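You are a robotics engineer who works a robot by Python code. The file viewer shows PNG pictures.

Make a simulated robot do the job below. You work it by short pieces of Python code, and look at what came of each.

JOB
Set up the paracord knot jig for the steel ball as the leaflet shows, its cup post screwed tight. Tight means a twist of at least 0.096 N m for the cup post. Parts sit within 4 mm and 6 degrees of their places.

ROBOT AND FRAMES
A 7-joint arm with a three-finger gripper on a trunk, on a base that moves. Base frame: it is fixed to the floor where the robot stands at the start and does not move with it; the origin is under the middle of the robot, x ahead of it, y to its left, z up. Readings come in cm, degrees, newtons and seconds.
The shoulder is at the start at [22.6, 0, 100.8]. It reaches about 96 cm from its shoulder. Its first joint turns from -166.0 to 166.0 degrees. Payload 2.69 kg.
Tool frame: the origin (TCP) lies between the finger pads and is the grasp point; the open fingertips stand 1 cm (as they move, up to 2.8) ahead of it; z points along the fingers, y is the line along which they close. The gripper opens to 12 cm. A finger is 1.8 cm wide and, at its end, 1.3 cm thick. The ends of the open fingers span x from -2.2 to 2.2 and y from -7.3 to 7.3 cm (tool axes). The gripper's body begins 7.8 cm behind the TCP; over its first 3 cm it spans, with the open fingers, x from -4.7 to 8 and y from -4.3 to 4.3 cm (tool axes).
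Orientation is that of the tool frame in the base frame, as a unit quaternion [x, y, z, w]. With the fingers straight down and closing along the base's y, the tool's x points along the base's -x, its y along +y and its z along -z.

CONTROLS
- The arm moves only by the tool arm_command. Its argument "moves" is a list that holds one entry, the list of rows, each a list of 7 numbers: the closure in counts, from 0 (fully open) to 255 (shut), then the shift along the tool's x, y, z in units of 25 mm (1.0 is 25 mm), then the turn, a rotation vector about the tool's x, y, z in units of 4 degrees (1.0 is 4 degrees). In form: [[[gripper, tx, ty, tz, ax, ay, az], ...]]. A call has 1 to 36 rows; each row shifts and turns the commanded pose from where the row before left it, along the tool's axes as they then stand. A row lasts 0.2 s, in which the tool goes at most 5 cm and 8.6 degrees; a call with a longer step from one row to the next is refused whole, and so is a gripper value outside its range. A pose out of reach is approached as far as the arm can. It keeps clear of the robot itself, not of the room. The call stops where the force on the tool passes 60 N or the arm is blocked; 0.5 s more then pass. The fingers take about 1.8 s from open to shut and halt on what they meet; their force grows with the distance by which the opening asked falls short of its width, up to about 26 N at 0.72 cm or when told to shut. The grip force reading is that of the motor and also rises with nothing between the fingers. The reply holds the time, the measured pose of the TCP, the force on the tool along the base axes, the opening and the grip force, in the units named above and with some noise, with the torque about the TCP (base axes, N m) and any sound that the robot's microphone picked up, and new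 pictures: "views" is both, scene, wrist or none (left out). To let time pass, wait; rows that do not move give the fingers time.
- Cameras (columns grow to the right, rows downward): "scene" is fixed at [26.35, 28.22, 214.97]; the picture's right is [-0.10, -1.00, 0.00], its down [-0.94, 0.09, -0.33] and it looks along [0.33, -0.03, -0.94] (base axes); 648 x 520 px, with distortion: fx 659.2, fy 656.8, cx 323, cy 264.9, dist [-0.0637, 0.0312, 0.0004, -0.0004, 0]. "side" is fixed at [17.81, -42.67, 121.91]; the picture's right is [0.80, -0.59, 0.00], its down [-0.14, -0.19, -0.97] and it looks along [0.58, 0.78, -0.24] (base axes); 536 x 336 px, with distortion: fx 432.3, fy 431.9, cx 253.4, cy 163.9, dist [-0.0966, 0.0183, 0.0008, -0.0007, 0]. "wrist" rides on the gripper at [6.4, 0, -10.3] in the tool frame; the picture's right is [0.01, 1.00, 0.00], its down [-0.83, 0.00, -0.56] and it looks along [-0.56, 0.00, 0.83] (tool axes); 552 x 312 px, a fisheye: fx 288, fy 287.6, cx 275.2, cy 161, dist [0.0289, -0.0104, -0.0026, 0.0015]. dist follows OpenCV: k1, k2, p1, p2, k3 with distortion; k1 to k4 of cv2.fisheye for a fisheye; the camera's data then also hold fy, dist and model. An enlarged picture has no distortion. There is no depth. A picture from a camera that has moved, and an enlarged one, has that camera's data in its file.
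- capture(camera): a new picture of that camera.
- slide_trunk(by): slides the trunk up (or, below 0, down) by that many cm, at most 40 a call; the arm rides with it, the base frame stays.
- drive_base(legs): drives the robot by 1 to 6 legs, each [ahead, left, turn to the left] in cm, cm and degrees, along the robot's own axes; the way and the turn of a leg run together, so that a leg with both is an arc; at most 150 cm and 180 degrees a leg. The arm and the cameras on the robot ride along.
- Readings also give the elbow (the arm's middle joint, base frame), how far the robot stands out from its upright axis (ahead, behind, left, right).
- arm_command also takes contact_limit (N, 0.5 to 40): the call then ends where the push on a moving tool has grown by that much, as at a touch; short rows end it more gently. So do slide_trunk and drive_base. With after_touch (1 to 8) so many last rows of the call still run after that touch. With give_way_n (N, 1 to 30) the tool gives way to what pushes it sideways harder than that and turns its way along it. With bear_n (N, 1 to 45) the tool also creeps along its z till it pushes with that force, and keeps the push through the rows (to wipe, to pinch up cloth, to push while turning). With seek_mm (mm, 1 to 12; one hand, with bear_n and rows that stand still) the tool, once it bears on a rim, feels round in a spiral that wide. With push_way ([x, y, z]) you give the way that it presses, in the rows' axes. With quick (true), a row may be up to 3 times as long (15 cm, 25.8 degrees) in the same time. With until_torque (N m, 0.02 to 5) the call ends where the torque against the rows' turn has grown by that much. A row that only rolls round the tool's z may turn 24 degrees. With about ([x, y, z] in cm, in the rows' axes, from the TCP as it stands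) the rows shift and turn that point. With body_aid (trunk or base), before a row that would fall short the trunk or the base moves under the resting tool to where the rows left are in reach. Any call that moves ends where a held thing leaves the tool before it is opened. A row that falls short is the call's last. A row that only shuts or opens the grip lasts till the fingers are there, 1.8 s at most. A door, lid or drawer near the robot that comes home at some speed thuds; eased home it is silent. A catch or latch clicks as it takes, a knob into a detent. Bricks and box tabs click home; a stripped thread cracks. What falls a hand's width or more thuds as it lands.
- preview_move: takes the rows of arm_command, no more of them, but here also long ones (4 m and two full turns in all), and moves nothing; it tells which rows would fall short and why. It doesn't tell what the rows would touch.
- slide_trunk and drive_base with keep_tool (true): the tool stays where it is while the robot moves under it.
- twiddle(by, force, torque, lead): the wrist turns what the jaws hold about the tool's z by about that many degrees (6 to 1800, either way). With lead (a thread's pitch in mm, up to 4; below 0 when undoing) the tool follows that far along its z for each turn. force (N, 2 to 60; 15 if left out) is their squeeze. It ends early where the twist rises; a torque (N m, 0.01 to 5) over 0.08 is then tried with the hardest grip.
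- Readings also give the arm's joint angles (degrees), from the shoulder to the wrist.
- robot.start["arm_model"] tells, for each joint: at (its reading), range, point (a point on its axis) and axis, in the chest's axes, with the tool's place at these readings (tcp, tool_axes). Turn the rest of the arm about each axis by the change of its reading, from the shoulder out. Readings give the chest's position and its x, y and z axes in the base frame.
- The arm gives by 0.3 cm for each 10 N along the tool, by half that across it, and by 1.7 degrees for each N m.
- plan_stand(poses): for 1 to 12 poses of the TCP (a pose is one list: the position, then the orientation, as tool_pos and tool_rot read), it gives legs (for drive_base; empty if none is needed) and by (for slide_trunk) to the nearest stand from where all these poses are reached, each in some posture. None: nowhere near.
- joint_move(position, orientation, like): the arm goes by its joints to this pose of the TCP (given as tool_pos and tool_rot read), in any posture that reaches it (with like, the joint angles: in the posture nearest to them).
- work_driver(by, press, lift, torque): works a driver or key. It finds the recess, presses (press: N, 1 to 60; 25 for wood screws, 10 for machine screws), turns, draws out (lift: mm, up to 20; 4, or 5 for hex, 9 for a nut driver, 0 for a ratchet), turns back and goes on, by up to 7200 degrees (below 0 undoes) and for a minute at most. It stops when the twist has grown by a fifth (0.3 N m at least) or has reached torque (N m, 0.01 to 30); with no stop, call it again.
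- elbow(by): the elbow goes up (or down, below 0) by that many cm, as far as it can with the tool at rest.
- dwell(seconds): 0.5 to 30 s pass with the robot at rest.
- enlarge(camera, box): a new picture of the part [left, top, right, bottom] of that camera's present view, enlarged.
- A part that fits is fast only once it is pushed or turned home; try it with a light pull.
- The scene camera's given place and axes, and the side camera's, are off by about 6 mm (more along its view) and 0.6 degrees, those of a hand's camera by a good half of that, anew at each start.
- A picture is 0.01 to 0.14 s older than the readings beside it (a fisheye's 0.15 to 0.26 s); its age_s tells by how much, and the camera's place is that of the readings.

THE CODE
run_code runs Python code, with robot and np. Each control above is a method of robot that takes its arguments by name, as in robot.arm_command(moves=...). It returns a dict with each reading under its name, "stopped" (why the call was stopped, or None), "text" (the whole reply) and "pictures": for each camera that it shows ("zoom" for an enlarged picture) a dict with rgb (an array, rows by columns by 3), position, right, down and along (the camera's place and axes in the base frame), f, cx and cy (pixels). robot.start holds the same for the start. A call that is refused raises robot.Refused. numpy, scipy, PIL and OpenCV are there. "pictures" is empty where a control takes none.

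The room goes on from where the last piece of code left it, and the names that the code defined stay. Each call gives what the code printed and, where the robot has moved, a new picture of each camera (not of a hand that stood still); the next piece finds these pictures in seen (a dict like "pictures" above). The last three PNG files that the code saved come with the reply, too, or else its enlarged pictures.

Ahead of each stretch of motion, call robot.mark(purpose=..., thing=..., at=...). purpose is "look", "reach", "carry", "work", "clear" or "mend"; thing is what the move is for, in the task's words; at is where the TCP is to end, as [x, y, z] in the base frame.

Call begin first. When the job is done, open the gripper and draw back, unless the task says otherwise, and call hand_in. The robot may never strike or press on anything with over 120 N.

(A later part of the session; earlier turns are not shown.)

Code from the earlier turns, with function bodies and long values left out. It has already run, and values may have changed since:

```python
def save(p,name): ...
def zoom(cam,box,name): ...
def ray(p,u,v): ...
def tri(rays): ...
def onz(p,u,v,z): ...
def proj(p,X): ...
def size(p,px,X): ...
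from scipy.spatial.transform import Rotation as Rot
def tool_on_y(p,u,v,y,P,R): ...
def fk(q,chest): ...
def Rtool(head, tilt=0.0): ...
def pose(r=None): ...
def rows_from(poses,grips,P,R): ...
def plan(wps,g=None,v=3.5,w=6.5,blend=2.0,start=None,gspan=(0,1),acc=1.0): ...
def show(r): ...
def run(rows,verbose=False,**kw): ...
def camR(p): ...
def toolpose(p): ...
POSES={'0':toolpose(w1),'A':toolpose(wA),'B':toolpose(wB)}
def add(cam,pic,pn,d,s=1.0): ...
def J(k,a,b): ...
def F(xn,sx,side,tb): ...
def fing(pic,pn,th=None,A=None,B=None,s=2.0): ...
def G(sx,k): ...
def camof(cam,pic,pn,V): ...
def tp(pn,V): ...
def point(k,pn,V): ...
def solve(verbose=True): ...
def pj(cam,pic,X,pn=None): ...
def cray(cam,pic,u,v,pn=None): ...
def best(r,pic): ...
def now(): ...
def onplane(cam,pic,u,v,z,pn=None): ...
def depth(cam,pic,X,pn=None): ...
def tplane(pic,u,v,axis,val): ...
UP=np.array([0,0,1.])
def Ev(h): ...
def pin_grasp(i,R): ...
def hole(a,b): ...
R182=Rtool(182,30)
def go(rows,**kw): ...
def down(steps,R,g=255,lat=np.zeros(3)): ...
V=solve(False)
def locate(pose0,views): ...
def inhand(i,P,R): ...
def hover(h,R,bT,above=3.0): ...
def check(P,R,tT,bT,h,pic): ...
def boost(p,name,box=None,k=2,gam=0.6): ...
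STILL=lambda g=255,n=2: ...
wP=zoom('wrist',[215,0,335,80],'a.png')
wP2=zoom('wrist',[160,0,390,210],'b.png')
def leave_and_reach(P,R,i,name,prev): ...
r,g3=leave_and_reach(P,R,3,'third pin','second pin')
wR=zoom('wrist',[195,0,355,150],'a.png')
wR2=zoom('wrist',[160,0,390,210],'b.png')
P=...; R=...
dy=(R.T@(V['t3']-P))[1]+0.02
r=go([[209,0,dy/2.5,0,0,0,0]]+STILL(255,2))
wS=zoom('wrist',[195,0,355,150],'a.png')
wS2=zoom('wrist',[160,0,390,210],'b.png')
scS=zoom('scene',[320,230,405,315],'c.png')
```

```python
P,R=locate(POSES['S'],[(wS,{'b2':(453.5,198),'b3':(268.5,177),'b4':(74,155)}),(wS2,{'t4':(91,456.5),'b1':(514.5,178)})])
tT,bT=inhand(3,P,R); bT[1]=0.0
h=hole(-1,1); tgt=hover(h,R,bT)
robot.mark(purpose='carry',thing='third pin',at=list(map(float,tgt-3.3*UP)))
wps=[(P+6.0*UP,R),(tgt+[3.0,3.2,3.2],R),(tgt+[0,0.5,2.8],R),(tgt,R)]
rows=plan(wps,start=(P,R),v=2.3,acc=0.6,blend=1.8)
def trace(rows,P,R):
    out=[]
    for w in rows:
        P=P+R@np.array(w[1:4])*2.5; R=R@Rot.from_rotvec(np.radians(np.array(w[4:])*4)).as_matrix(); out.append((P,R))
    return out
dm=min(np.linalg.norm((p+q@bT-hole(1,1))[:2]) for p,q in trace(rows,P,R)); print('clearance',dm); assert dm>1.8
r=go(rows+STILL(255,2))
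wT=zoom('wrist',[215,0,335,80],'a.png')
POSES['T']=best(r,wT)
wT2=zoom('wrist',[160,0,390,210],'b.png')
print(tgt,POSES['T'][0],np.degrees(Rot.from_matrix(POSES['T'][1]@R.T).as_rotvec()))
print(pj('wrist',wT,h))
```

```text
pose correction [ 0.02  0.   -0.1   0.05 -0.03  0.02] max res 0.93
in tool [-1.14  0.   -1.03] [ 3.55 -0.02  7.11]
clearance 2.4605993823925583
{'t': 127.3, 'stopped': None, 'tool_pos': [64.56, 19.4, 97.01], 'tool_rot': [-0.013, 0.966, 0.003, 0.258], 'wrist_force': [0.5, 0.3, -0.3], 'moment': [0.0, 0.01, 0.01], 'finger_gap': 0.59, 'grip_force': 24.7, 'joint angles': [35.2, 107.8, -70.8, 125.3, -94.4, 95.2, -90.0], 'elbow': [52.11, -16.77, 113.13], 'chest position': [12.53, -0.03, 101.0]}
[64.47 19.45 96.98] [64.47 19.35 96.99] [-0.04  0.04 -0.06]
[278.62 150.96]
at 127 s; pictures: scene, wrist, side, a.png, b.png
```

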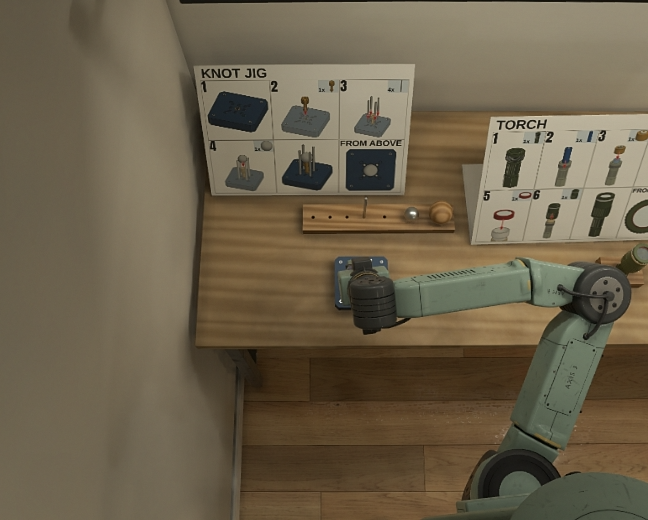

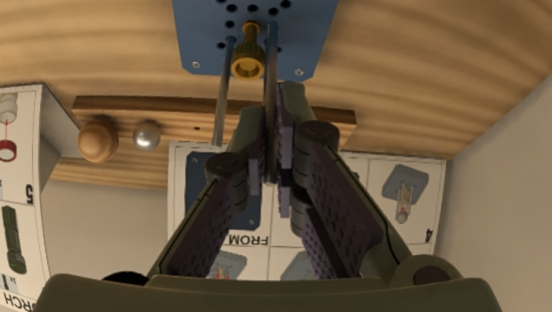

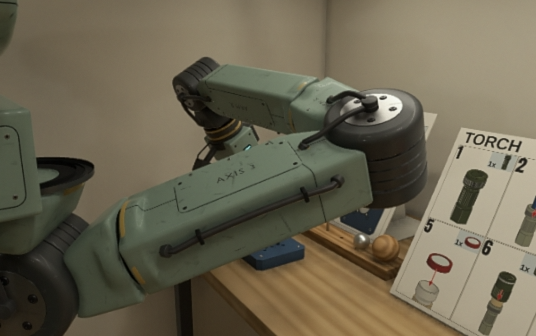

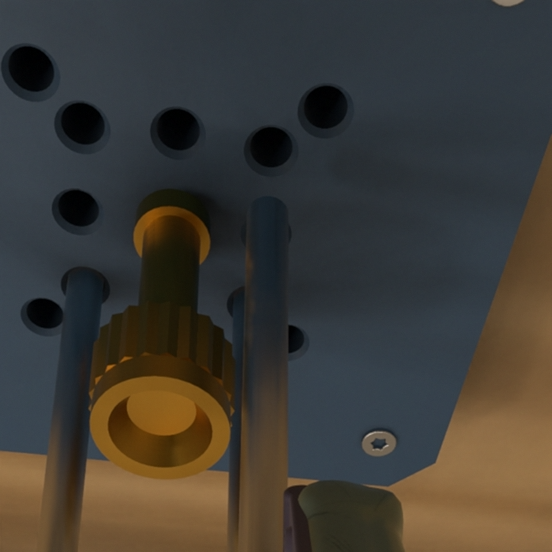

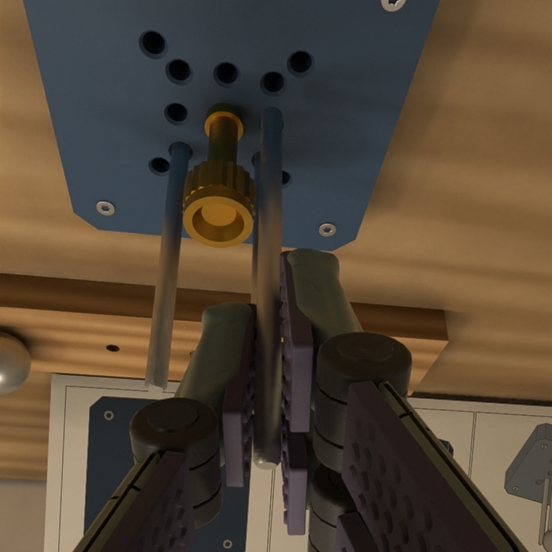

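```python
P,R=locate(POSES['T'],[(wT,{J('h',-1,1):(270.5,151),J('o',-1,1):(325.5,110.5),J('h',-1,-1):(82,127.5),J('o',-1,-1):(30.5,72),J('s',1,1):(379,443),'cupJ':(159.5,427)}),(wT2,{J('s',1,-1):(105.5,208.5),'cuph':(112.5,348),'rkn':(448,341)})])
e=check(P,R,tT,bT,h,wT); print(e)
assert np.abs(e[:2]).max()<0.15
r=go(down([.3,.4,.35,.25]+[.2]*12,R,lat=np.array([e[0],e[1],0])),contact_limit=4)
wU=zoom('wrist',[215,0,335,80],'a.png')
wU2=zoom('wrist',[160,0,390,210],'b.png')
POSES['U']=best(r,wU); print(POSES['U'][0],POSES['U'][0]-POSES['T'][0])
```

```text
pose correction [-0.02  0.05 -0.06 -0.    0.01  0.03] max res 0.49
P [64.45 19.4  96.93] lean [-0.11  0.24] axis at surface [64.9  19.43 86.04] hole [64.94 19.46 86.04] tip height 1.4066639673908554
expect [267.09 198.23]
expect [261.19 566.83]
[0.04 0.04 0.  ]
{'t': 131.1, 'stopped': "stopped in row 16: the force on the tool changed by as much as was asked; the commanded pose now lies on the row's line, as far along as the tool got", 'tool_pos': [64.51, 19.46, 93.9], 'tool_rot': [-0.013, 0.966, 0.003, 0.258], 'wrist_force': [0.0, -0.3, 0.7], 'moment': [0.01, -0.02, -0.03], 'finger_gap': 0.59, 'grip_force': 25.5, 'joint angles': [34.9, 105.4, -74.6, 127.6, -98.4, 93.9, -88.0], 'elbow': [52.73, -16.74, 111.45], 'chest position': [12.53, -0.03, 101.03]}
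[64.42 19.43 93.88] [-0.05  0.08 -3.12]
at 131 s; pictures: scene, wrist, side, a.png, b.png
```

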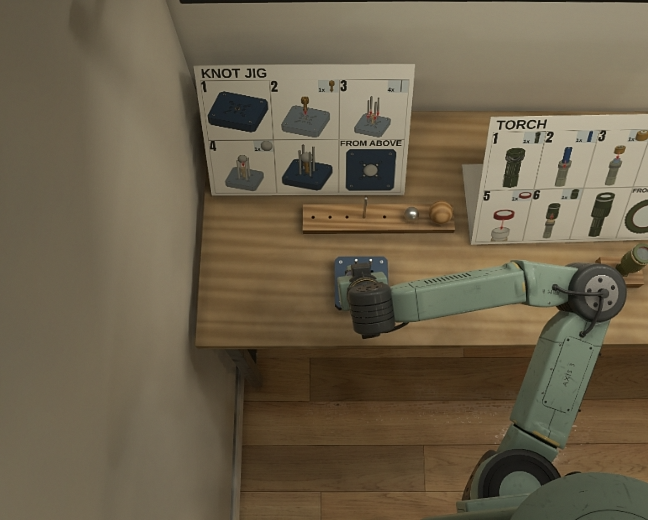

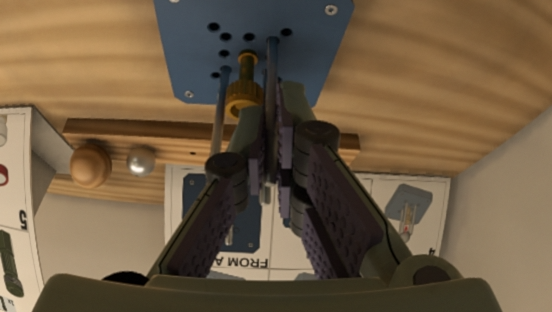

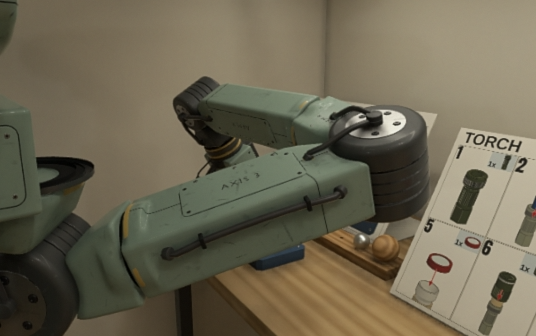

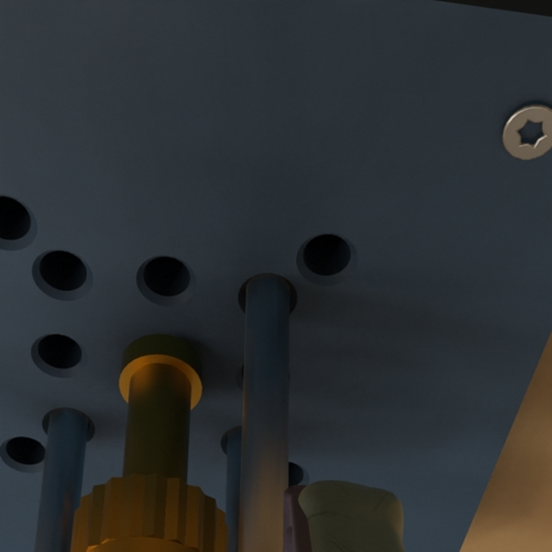

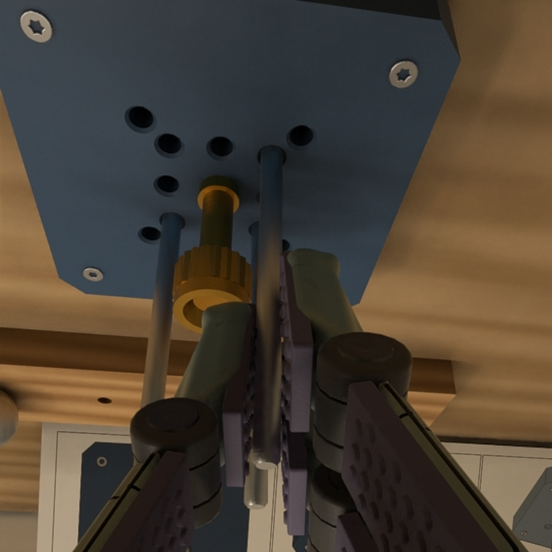

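```python
P,R=locate(POSES['U'],[(wU,{J('o',-1,1):(326.5,259.5),J('h',-1,-1):(62,275)}),(wU2,{J('s',1,-1):(93.5,274.5),J('s',-1,1):(403.5,74.5),J('s',-1,-1):(36,26.5),'cuph':(104.5,400.5),'rkn':(456,393)})])
print('pin top',P+R@tT)
r,g4=leave_and_reach(P,R,4,'fourth pin','third pin')
wV=zoom('wrist',[195,0,355,150],'a.png')
wV2=zoom('wrist',[160,0,390,210],'b.png')
scV=zoom('scene',[320,230,405,315],'c.png')
POSES['V']=best(r,wV)
print(g4,POSES['V'][0],np.degrees(Rot.from_matrix(POSES['V'][1]@R182.T).as_rotvec()))
for a,b in((1,1),(1,-1),(-1,1)): print(pj('scene',scV,hole(a,b)+9.15*UP))
```

```text
pose correction [ 0.01  0.01 -0.09  0.02 -0.01 -0.01] max res 0.59
pin top [64.91 19.41 95.24]
{'t': 131.6, 'stopped': None, 'tool_pos': [64.51, 19.46, 93.89], 'tool_rot': [-0.013, 0.966, 0.003, 0.258], 'wrist_force': [0.7, 0.1, -0.4], 'moment': [0.01, -0.03, 0.04], 'finger_gap': 1.4, 'grip_force': 0.0, 'joint angles': [34.9, 105.4, -74.6, 127.6, -98.4, 93.9, -88.0], 'elbow': [52.73, -16.74, 111.45], 'chest position': [12.53, -0.03, 101.03]}
{'t': 135.1, 'stopped': None, 'tool_pos': [80.34, 15.84, 93.85], 'tool_rot': [-0.02, 0.966, 0.004, 0.258], 'wrist_force': [0.1, -0.1, 0.2], 'moment': [0.02, -0.02, 0.01], 'finger_gap': 2.1, 'grip_force': 0.1, 'joint angles': [34.6, 101.8, -79.7, 103.2, -103.7, 85.7, -112.5], 'elbow': [53.44, -17.1, 108.74], 'chest position': [12.53, -0.03, 101.0]}
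[80.09 15.71 93.88] [80.24 15.79 93.85] [-0.08  0.11  0.32]
[284.59 183.47]
[373.66 183.05]
[286.17 267.83]
at 135 s; pictures: scene, wrist, side, a.png, b.png, c.png
```

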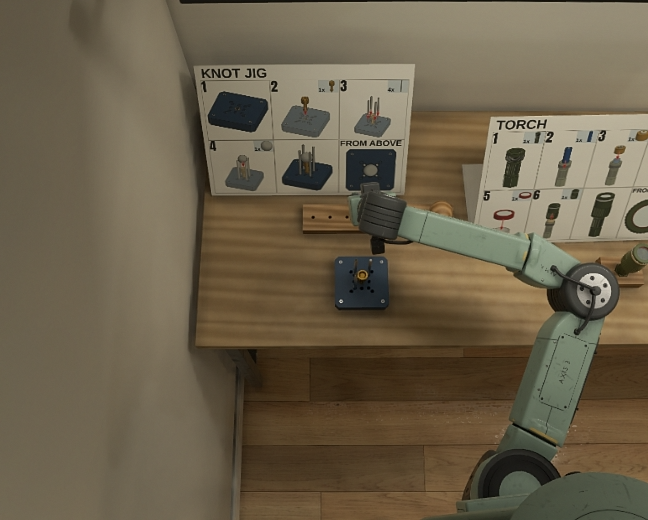

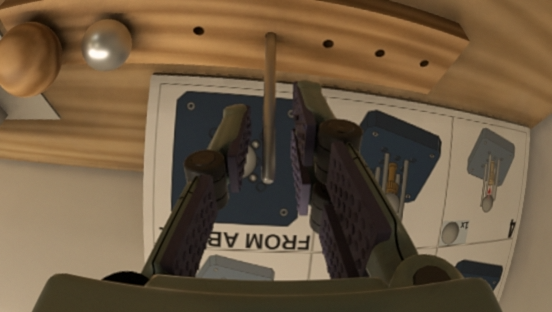

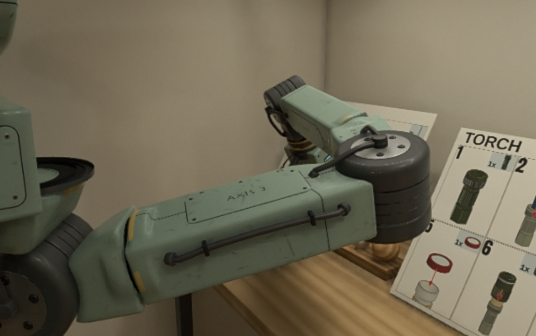

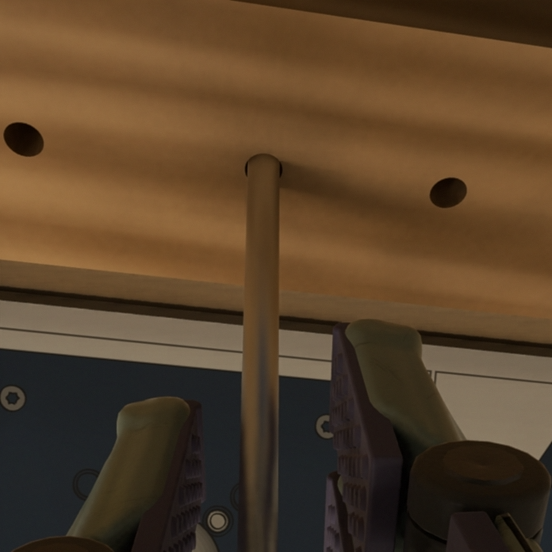

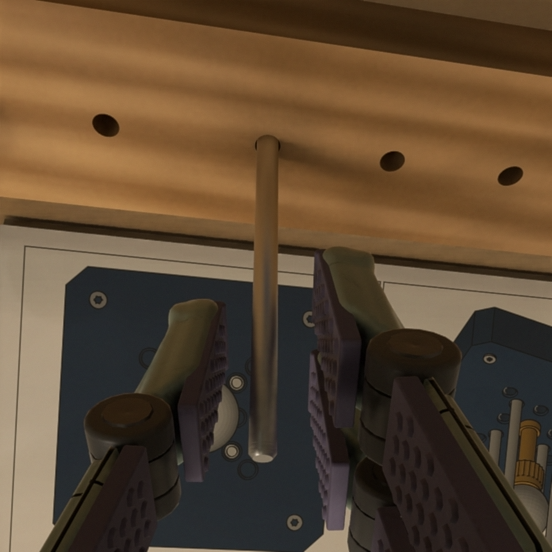

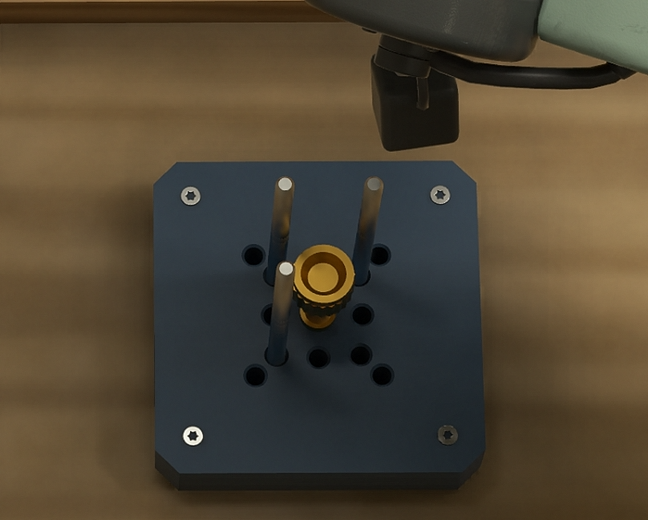

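```python
P,R=locate(POSES['V'],[(wV,{'b3':(448.5,192.5),'b4':(264,170),'cuph':(23.5,139.5)}),(wV2,{'t4':(261.5,458),'b2':(510.5,176)})])
dy=(R.T@(V['t4']-P))[1]+0.01; print(dy)
r=go([[209,0,dy/2.5,0,0,0,0]]+STILL(255,2))
wW=zoom('wrist',[195,0,355,150],'a.png')
wW2=zoom('wrist',[160,0,390,210],'b.png')
POSES['W']=best(r,wW); print(POSES['W'][0],r.get('mean force'))
```

```text
pose correction [-0.01  0.03 -0.02 -0.03  0.01  0.03] max res 0.9
-0.10956804455822158
{'t': 136.2, 'stopped': None, 'tool_pos': [80.15, 15.76, 93.94], 'tool_rot': [-0.02, 0.966, 0.004, 0.258], 'wrist_force': [-0.2, 0.2, -0.6], 'moment': [0.02, -0.01, 0.0], 'finger_gap': 0.62, 'grip_force': 24.9, 'joint angles': [34.6, 101.0, -79.0, 103.3, -104.3, 86.5, -112.7], 'elbow': [53.51, -16.99, 108.53], 'chest position': [12.53, -0.03, 101.03]}
[80.15 15.76 93.93] [-0.13, -0.01, -0.2]
at 136 s; pictures: scene, wrist, side, a.png, b.png
```

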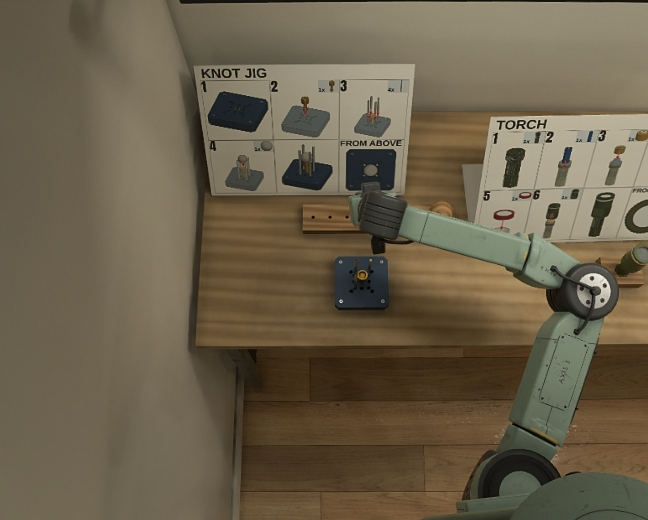

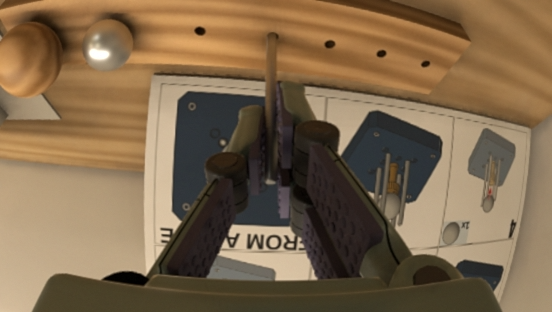

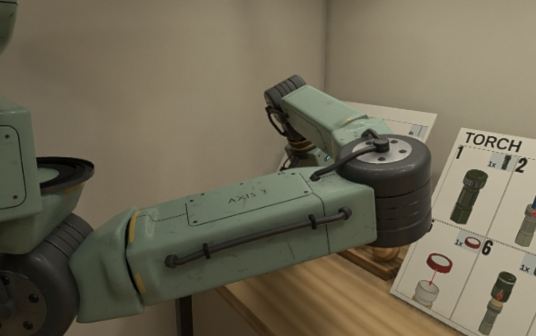

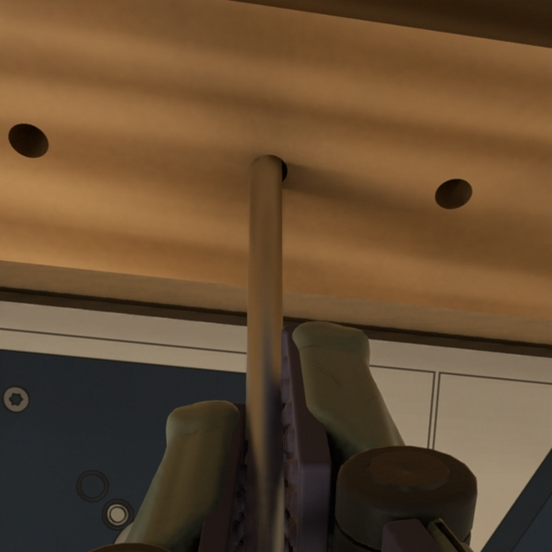

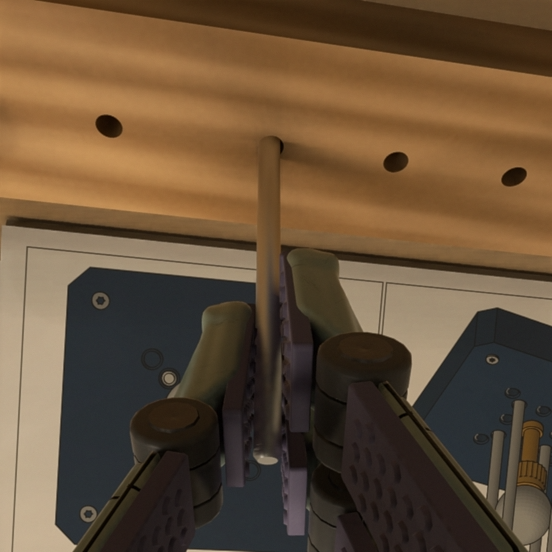

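```python
P,R=locate(POSES['W'],[(wW,{'b3':(453.5,194),'b4':(269,171),'cuph':(28.5,140.5)}),(wW2,{'b2':(514,177)})])
tT,bT=inhand(4,P,R); bT[1]=-0.05
h=hole(-1,-1); tgt=hover(h,R,bT)
robot.mark(purpose='carry',thing='fourth pin',at=list(map(float,tgt-3.3*UP)))
wps=[(P+6.0*UP,R),(tgt+[3.0,-3.5,3.2],R),(tgt+[0,-0.5,2.8],R),(tgt,R)]
rows=plan(wps,start=(P,R),v=2.3,acc=0.6,blend=1.8)
dm=min(np.linalg.norm((p+q@bT-hole(1,-1))[:2]) for p,q in trace(rows,P,R)); print('clearance',dm); assert dm>1.8
r=go(rows+STILL(255,2))
wX=zoom('wrist',[215,0,335,80],'a.png')
POSES['X']=best(r,wX)
wX2=zoom('wrist',[160,0,390,210],'b.png')
print(tgt,POSES['X'][0],np.degrees(Rot.from_matrix(POSES['X'][1]@R.T).as_rotvec()))
print(pj('wrist',wX,h))
```

```text
pose correction [ 0.07 -0.03 -0.11 -0.03 -0.01  0.03] max res 0.96
in tool [-1.02 -0.03 -1.03] [3.67 0.01 7.12]
clearance 2.1484179837164477
{'t': 139.9, 'stopped': None, 'tool_pos': [64.34, 16.69, 97.12], 'tool_rot': [-0.02, 0.965, 0.005, 0.26], 'wrist_force': [-0.4, -0.1, -0.6], 'moment': [0.02, 0.02, -0.02], 'finger_gap': 0.62, 'grip_force': 24.4, 'joint angles': [40.3, 107.0, -69.1, 128.0, -93.9, 94.3, -92.8], 'elbow': [50.45, -19.36, 112.43], 'chest position': [12.53, -0.03, 100.98]}
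[64.29 16.71 97.05] [64.27 16.73 97.13] [ 0.12 -0.18 -0.03]
[258.92 132.8 ]
at 140 s; pictures: scene, wrist, side, a.png, b.png
```

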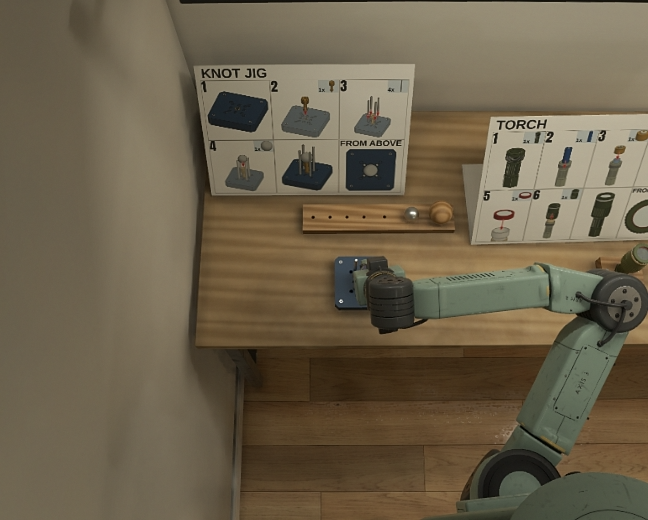

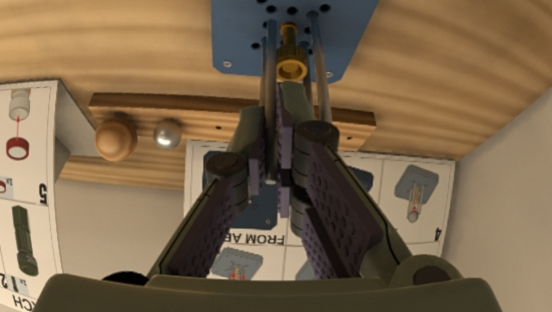

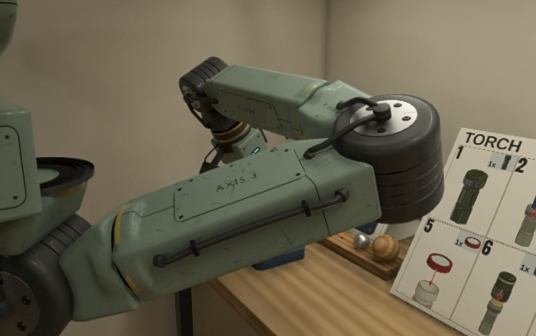

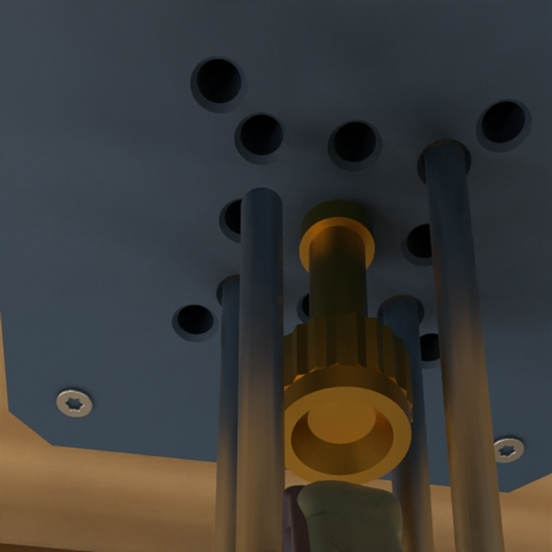

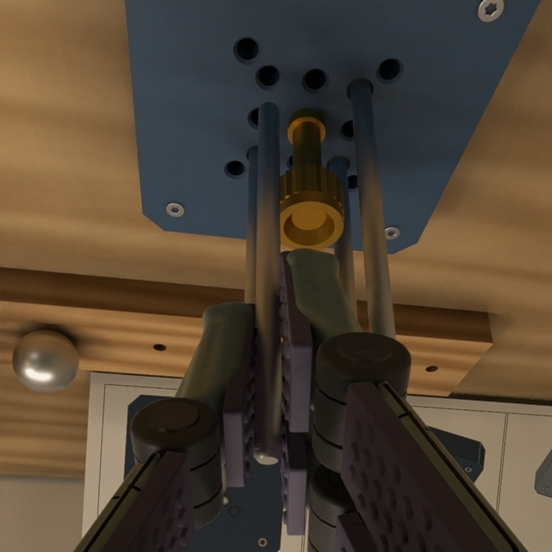

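```python
P,R=locate(POSES['X'],[(wX,{J('h',-1,-1):(260,138.5),J('o',-1,-1):(218,84.5),J('o',-1,1):(503.5,125.5),J('s',1,-1):(74,403),J('s',1,1):(507,450)}),(wX2,{J('s',-1,1):(491,9.5),'cuph':(159.5,347),'b1':(432,368.5),'ball':(45.5,361)})])
bT[1]=-0.07
e=check(P,R,tT,bT,h,wX); print(e)
assert np.abs(e[:2]).max()<0.15
r=go(down([.3,.4,.35,.25]+[.2]*12,R,lat=np.array([e[0],e[1],0])),contact_limit=4)
wY=zoom('wrist',[215,0,335,80],'a.png')
wY2=zoom('wrist',[160,0,390,210],'b.png')
POSES['Y']=best(r,wY); print(POSES['Y'][0],POSES['Y'][0]-POSES['X'][0])
```

```text
pose correction [-0.01  0.02 -0.11 -0.02 -0.02  0.01] max res 0.78
P [64.27 16.75 97.02] lean [ 0.25 -0.22] axis at surface [64.68 16.68 86.04] hole [64.67 16.66 86.04] tip height 1.4242014981308984
expect [261.61 189.37]
expect [258.4  557.35]
[-0.01 -0.02  0.  ]
{'t': 143.5, 'stopped': "stopped in row 15: the force on the tool changed by as much as was asked; the commanded pose now lies on the row's line, as far along as the tool got", 'tool_pos': [64.29, 16.76, 93.92], 'tool_rot': [-0.02, 0.965, 0.005, 0.261], 'wrist_force': [1.5, 0.1, 1.2], 'moment': [-0.01, -0.04, 0.0], 'finger_gap': 0.62, 'grip_force': 25.6, 'joint angles': [40.3, 104.7, -72.9, 130.6, -98.0, 92.9, -90.9], 'elbow': [51.2, -19.7, 111.09], 'chest position': [12.52, -0.03, 100.99]}
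[64.22 16.72 93.94] [-0.05 -0.01 -3.19]
at 144 s; pictures: scene, wrist, side, a.png, b.png
```

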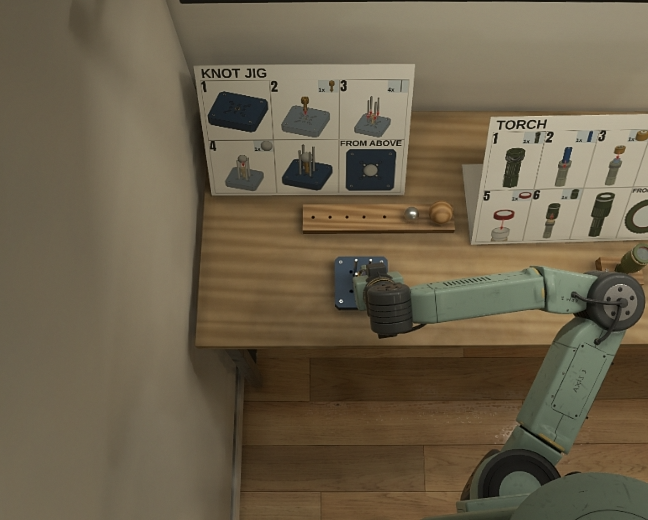

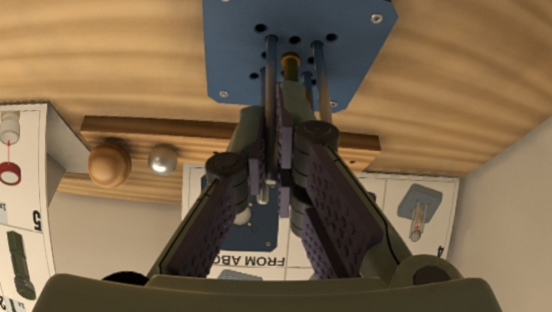

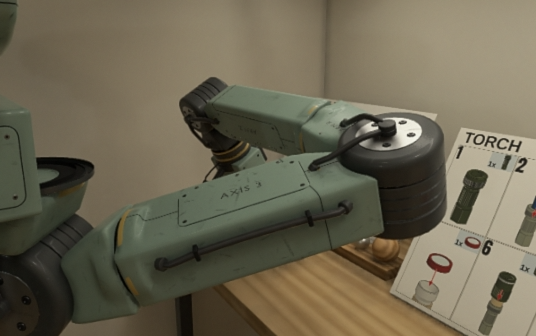

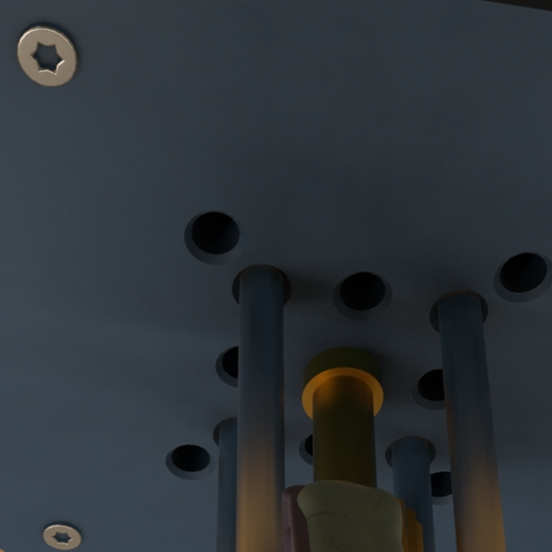

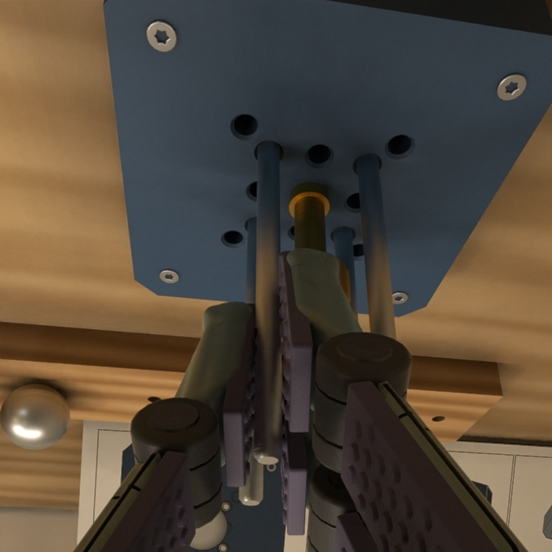

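```python
P,R=locate(POSES['Y'],[(wY,{J('o',-1,-1):(213.5,238),J('s',-1,-1):(47,56),J('s',1,-1):(61.5,537)}),(wY2,{J('s',-1,1):(511.5,87),'b1':(438.5,419),'rkn':(502,396),'ball':(35.5,415.5)})])
print('pin top',P+R@tT)
R120=Rtool(120,0); gb=V['ball']+2.05*UP
Rmid=Rot.from_matrix([R,R120]).mean().as_matrix()
robot.mark(purpose='clear',thing='fourth pin',at=list(map(float,P)))
r=run([[226,0,0,0,0,0,0]]); assert r['finger_gap']>1.0
robot.mark(purpose='reach',thing='steel ball',at=list(map(float,gb)))
rows=plan([(P+6.4*UP,R),([72.5,10.8,100.0],Rmid),(gb+6.0*UP,R120),(gb,R120)],start=(P,R),g=157,gspan=(0.35,0.65),v=2.6,w=6.5,acc=0.6,blend=1.8)+STILL(157,2)
print(len(rows))
r=go(rows)
wZ=zoom('wrist',[195,50,355,200],'a.png')
wZ2=zoom('wrist',[100,0,450,220],'b.png')
scZ=zoom('scene',[320,230,405,315],'c.png')
POSES['Z']=best(r,wZ)
print(gb,POSES['Z'][0],np.degrees(Rot.from_matrix(POSES['Z'][1]@R120.T).as_rotvec()))
for a,b in((1,1),(1,-1),(-1,1),(-1,-1)): print(pj('scene',scZ,hole(a,b)+9.15*UP))
for k in('ball','wood','cuph','b4'): print(k,pj('wrist',wZ2,V[k]))
```

```text
pose correction [-0.02  0.   -0.08 -0.04  0.01  0.02] max res 0.84
pin top [64.56 16.69 95.26]
{'t': 144.1, 'stopped': None, 'tool_pos': [64.28, 16.76, 93.9], 'tool_rot': [-0.02, 0.965, 0.005, 0.261], 'wrist_force': [-0.1, 0.3, 0.4], 'moment': [0.04, 0.01, 0.03], 'finger_gap': 1.39, 'grip_force': 0.1, 'joint angles': [40.3, 104.7, -72.9, 130.6, -98.0, 92.9, -90.8], 'elbow': [51.2, -19.7, 111.09], 'chest position': [12.53, -0.03, 100.99]}
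22
{'t': 148.6, 'stopped': None, 'tool_pos': [79.72, 5.58, 89.15], 'tool_rot': [0.501, 0.866, 0.0, -0.003], 'wrist_force': [-0.5, -0.9, 1.1], 'moment': [-0.02, 0.01, 0.01], 'finger_gap': 4.63, 'grip_force': 0.1, 'joint angles': [36.7, 100.5, -84.2, 82.9, -79.9, 97.0, -72.5], 'elbow': [52.7, -18.18, 107.7], 'chest position': [12.64, 0.06, 100.89]}
[79.64  5.77 89.27] [79.64  5.63 89.22] [ 0.16  0.23 -0.12]
[284.59 183.47]
[373.66 183.05]
[286.17 267.83]
[375.9  267.42]
ball [274.24 317.26]
wood [197.18 422.55]
cuph [365.37 185.53]
b4 [465.99  55.28]
at 149 s; pictures: scene, wrist, side, a.png, b.png, c.png
```

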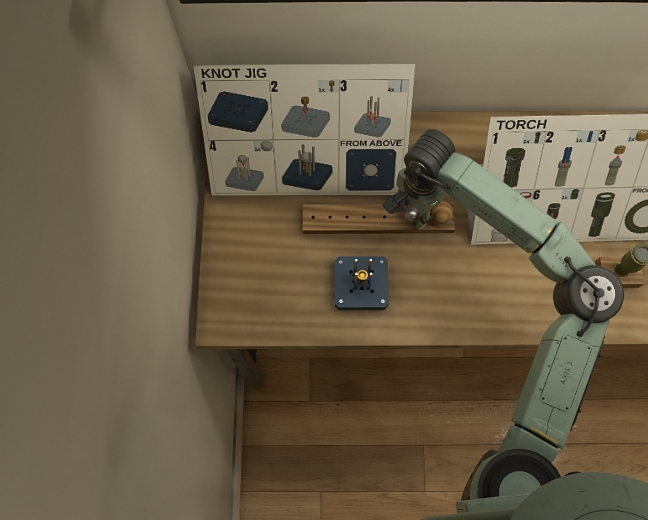

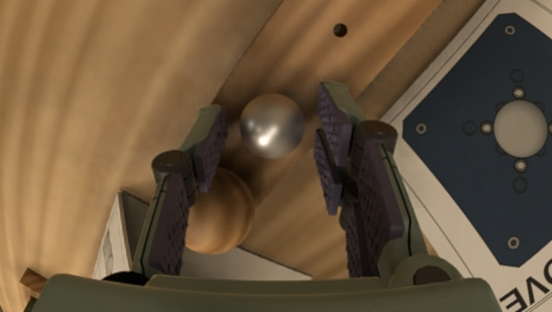

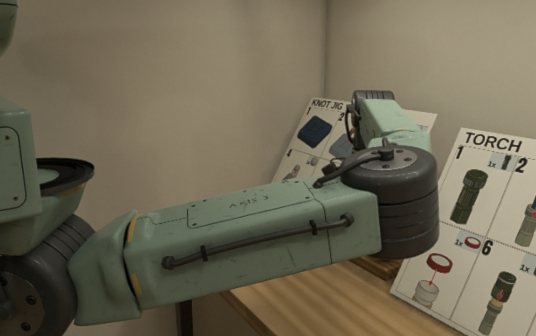

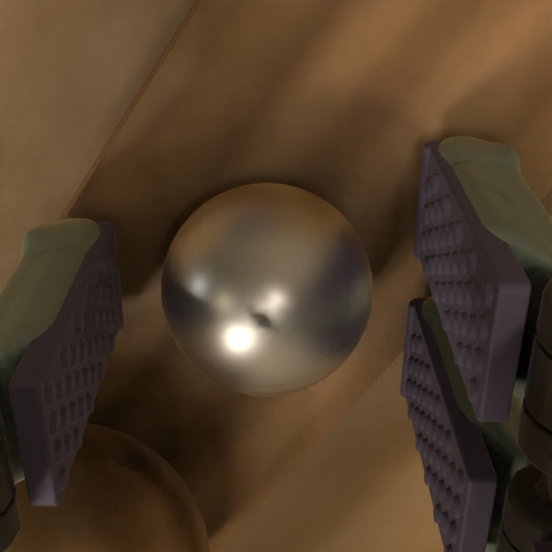

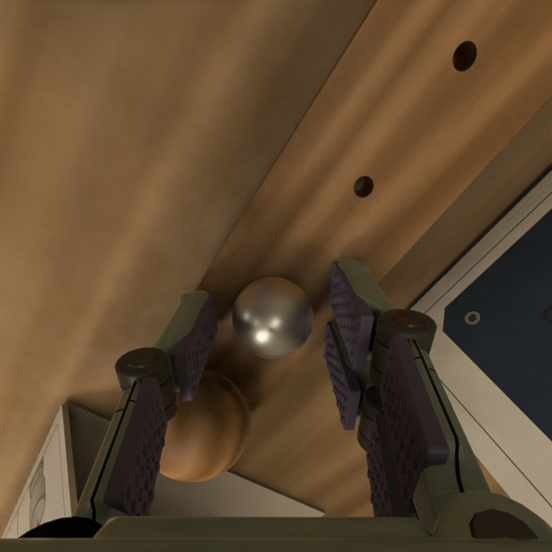

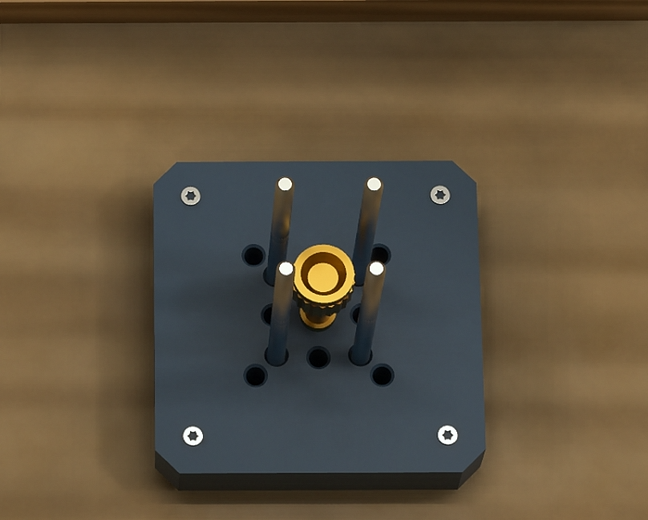

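```python
P,R=locate(POSES['Z'],[(wZ,{'ball':(266.5,289)}),(wZ2,{'cuph':(363.5,187),'b4':(464.5,56)})])
bl=R.T@(V['ball']-P); print('ball in tool',bl)
r=go([[157,bl[0]/2.5,(bl[1]-0.02)/2.5,0,0,0,0]]+STILL(199,3))
wa=zoom('wrist',[195,50,355,200],'a.png')
wa2=zoom('wrist',[100,0,450,220],'b.png')
POSES['a']=best(r,wa); print(POSES['a'][0],r.get('mean force'))
```

```text
pose correction [ 0.04  0.01  0.02 -0.01  0.    0.02] max res 0.77
ball in tool [0.12 0.03 2.01]
{'t': 149.9, 'stopped': None, 'tool_pos': [79.6, 5.72, 89.14], 'tool_rot': [0.501, 0.866, 0.0, -0.003], 'wrist_force': [-0.2, 0.1, 0.4], 'moment': [-0.01, 0.02, -0.01], 'finger_gap': 3.12, 'grip_force': 12.0, 'joint angles': [36.6, 100.5, -84.2, 82.9, -79.9, 97.0, -72.4], 'elbow': [52.7, -18.18, 107.7], 'chest position': [12.64, 0.06, 100.89]}
[79.56  5.78 89.23] [-0.48, 0.03, -0.05]
at 150 s; pictures: scene, wrist, side, a.png, b.png
```

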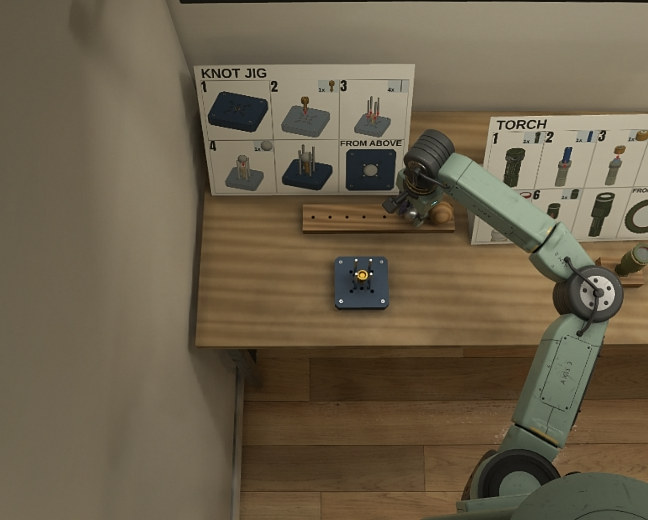

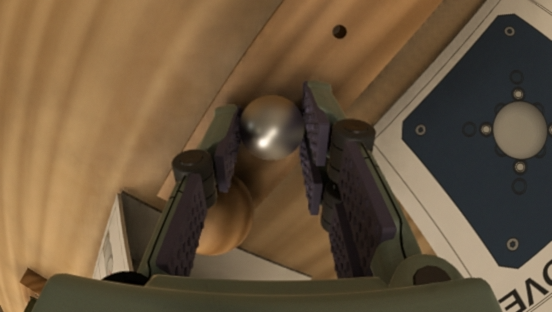

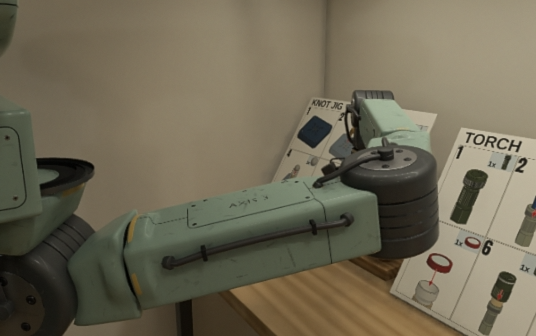

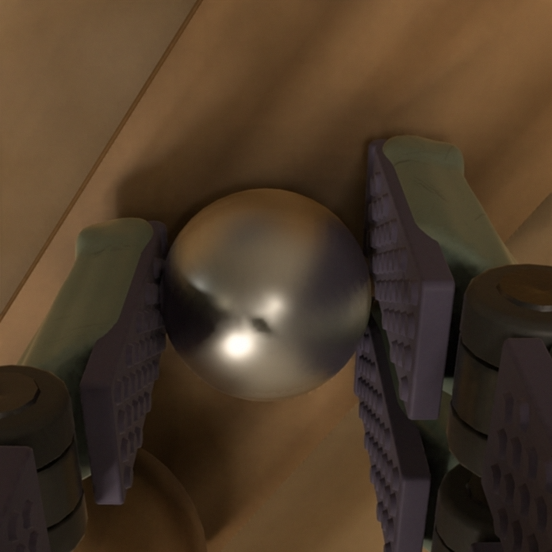

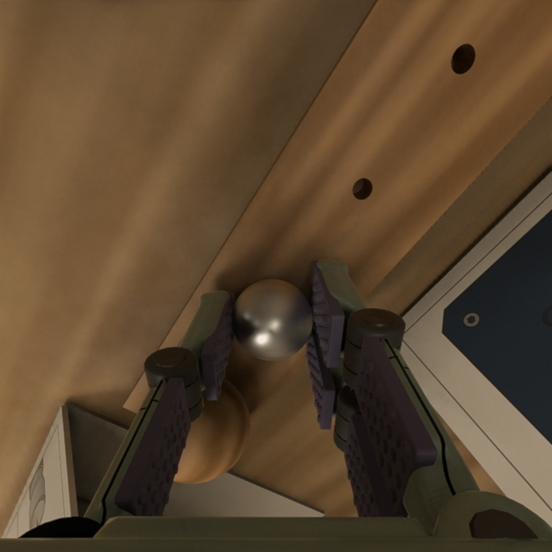

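```python
P,R=locate(POSES['a'],[(wa,{'ball':(266.5,294)}),(wa2,{'cuph':(362.5,189),'b4':(463,59)})])
bl=R.T@(V['ball']-P); print('ball in tool',bl)
RB_=Rtool(180+V['jig'][3],0); JC=V['jig'][:3].copy()
tb=np.array([JC[0],JC[1],98.45])+0.13*RB_[:,1]
robot.mark(purpose='carry',thing='steel ball',at=[float(tb[0]),float(tb[1]),94.0])
Rm=Rot.from_matrix([R,RB_]).mean(weights=[.55,.45]).as_matrix()
rows=plan([(P+5.5*UP,R),([74,11,100.8],Rm),(tb+2.8*UP,RB_),(tb,RB_)],start=(P,R),v=2.3,w=6,acc=0.6,blend=1.8)
for p,q in trace(rows,P,R): print(p,end=' ')
r=go(rows+STILL(199,2))
wb=zoom('wrist',[195,30,355,180],'a.png')
wb2=zoom('wrist',[160,0,390,210],'b.png')
scb=zoom('scene',[320,230,405,315],'c.png')
POSES['b']=best(r,wb); print(tb,POSES['b'][0],np.degrees(Rot.from_matrix(POSES['b'][1]@RB_.T).as_rotvec()),r.get('mean force'))
```

```text
pose correction [ 0.09 -0.07  0.01 -0.01 -0.   -0.01] max res 0.45
ball in tool [0.04 0.02 2.02]
[79.65  5.71 89.59] [79.65  5.71 90.51] [79.65  5.71 92.02] [79.53  5.82 94.04] [78.72  6.58 95.72] [77.45  7.77 97.1 ] [76.17  8.97 98.47] [74.9  10.16 99.83] [ 73.54  11.41 100.72] [ 72.07  12.75 100.91] [ 70.58  14.1  101.  ] [ 69.1   15.45 101.08] [ 67.61  16.8  101.17] [ 66.52  17.78 100.77] [66.22 18.06 99.73] [66.22 18.06 98.8 ] [66.22 18.06 98.45] {'t': 153.8, 'stopped': None, 'tool_pos': [66.18, 18.04, 98.63], 'tool_rot': [0.049, 0.999, -0.002, 0.002], 'wrist_force': [0.2, -0.6, -1.5], 'moment': [-0.03, -0.01, -0.03], 'finger_gap': 3.12, 'grip_force': 12.3, 'joint angles': [31.0, 108.6, -73.7, 100.1, -68.6, 102.0, -100.4], 'elbow': [53.49, -14.32, 113.1], 'chest position': [12.65, 0.06, 100.92]}
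[66.22 18.06 98.45] [66.13 18.07 98.53] [-0.22 -0.23 -0.15] [0.26, -0.34, -1.07]
at 154 s; pictures: scene, wrist, side, a.png, b.png, c.png
```

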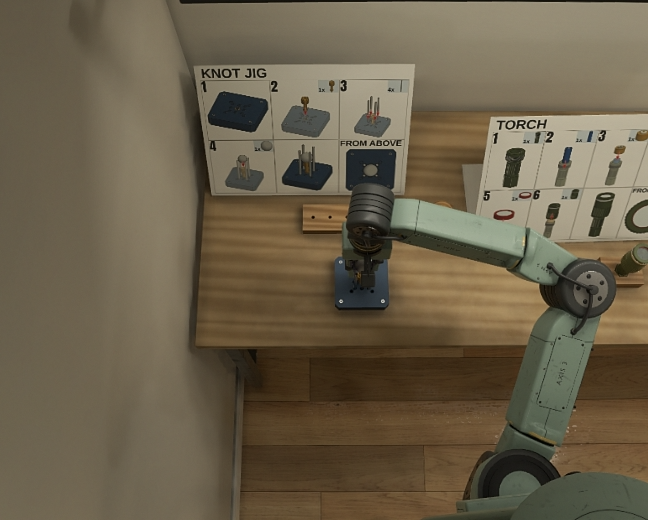

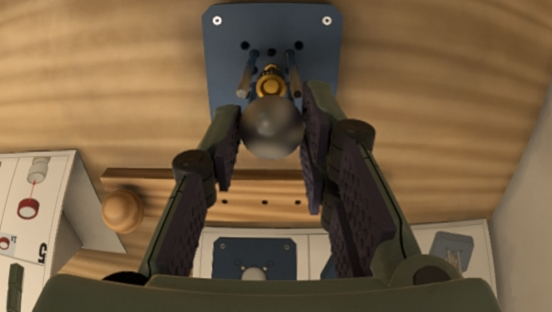

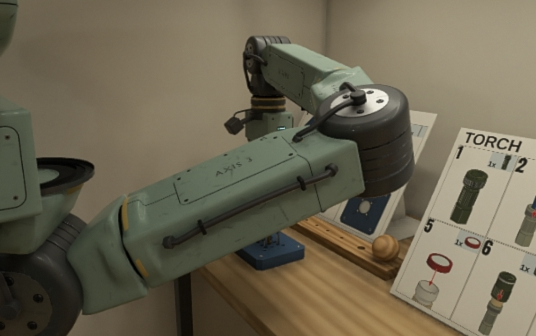

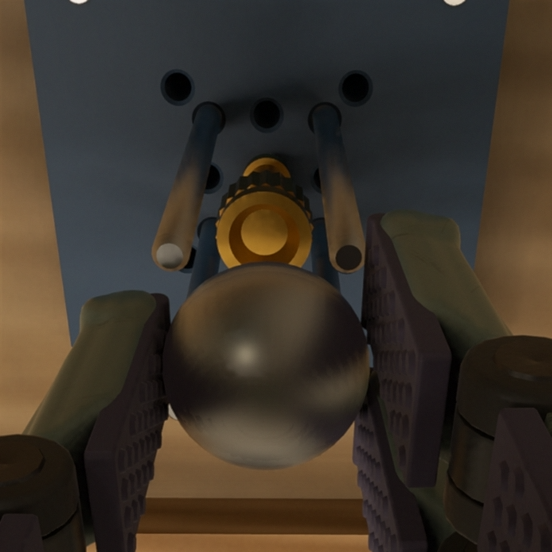

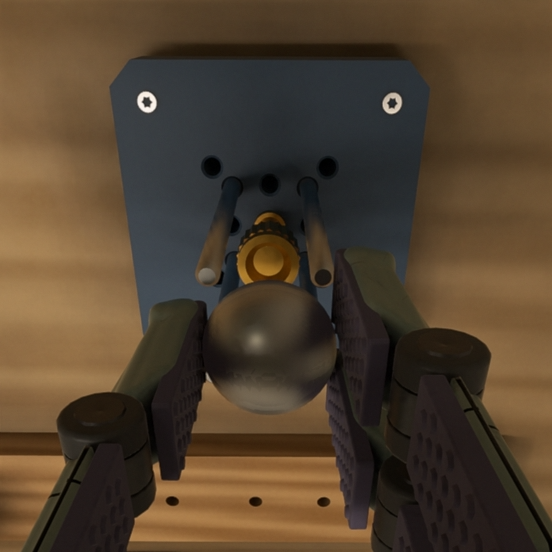

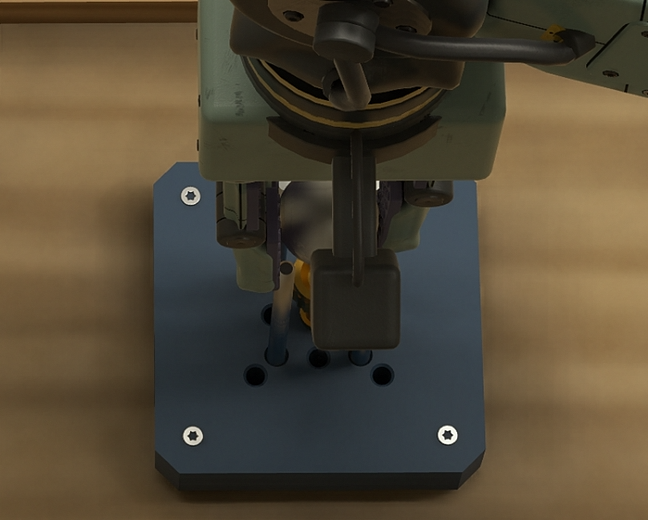

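```python
V['pnl']=hole(-1,1)+9.15*UP; V['pnr']=hole(-1,-1)+9.15*UP
P,R=locate(POSES['b'],[(wb,{J('o',-1,-1):(177.5,87),J('o',-1,1):(355.5,88),'pnl':(348,257),'pnr':(169,254.5)}),(wb2,{J('s',-1,-1):(147,102),J('s',-1,1):(392,103),'cuph':(172,501),'b4':(255.5,501.5),'b3':(324,502)})])
print(P)
for a,b in((1,1),(-1,1),(1,-1),(-1,-1)): print((a,b),'top',R.T@(hole(a,b)+9.15*UP-P))
print('cup',R.T@(V['cupJ']-P))
print('pad A tip',tplane(wb,369,217,2,2.77),tplane(wb,362,322,2,2.77),'thumb',tplane(wb,168,296,2,2.77))
print('pin seen',tplane(wb,348,257,2,3.3),tplane(wb,366,255,2,3.4),tplane(wb,169,254.5,2,3.3))
print('ball',tplane(wb,266.5,366,2,2.02))
wb3=zoom('wrist',[275,70,335,130],'a0.tif'); boost(wb3,'a.png',k=2)
```

```text
pose correction [ 0.03 -0.01 -0.1  -0.03 -0.01 -0.01] max res 0.99
[66.16 18.06 98.43]
(1, 1) top [-1.46  1.3   3.24]
(-1, 1) top [1.36 1.29 3.23]
(1, -1) top [-1.47 -1.52  3.25]
(-1, -1) top [ 1.36 -1.53  3.24]
cup [-0.02 -0.09  8.02]
pad A tip [2.14 1.55 2.77] [0.43 1.54 2.77] thumb [ 0.86 -1.55  2.77]
pin seen [1.32 1.31 3.3 ] [1.32 1.61 3.4 ] [ 1.34 -1.55  3.3 ]
ball [0.02 0.02 2.02]
at 154 s; pictures: a.png
```

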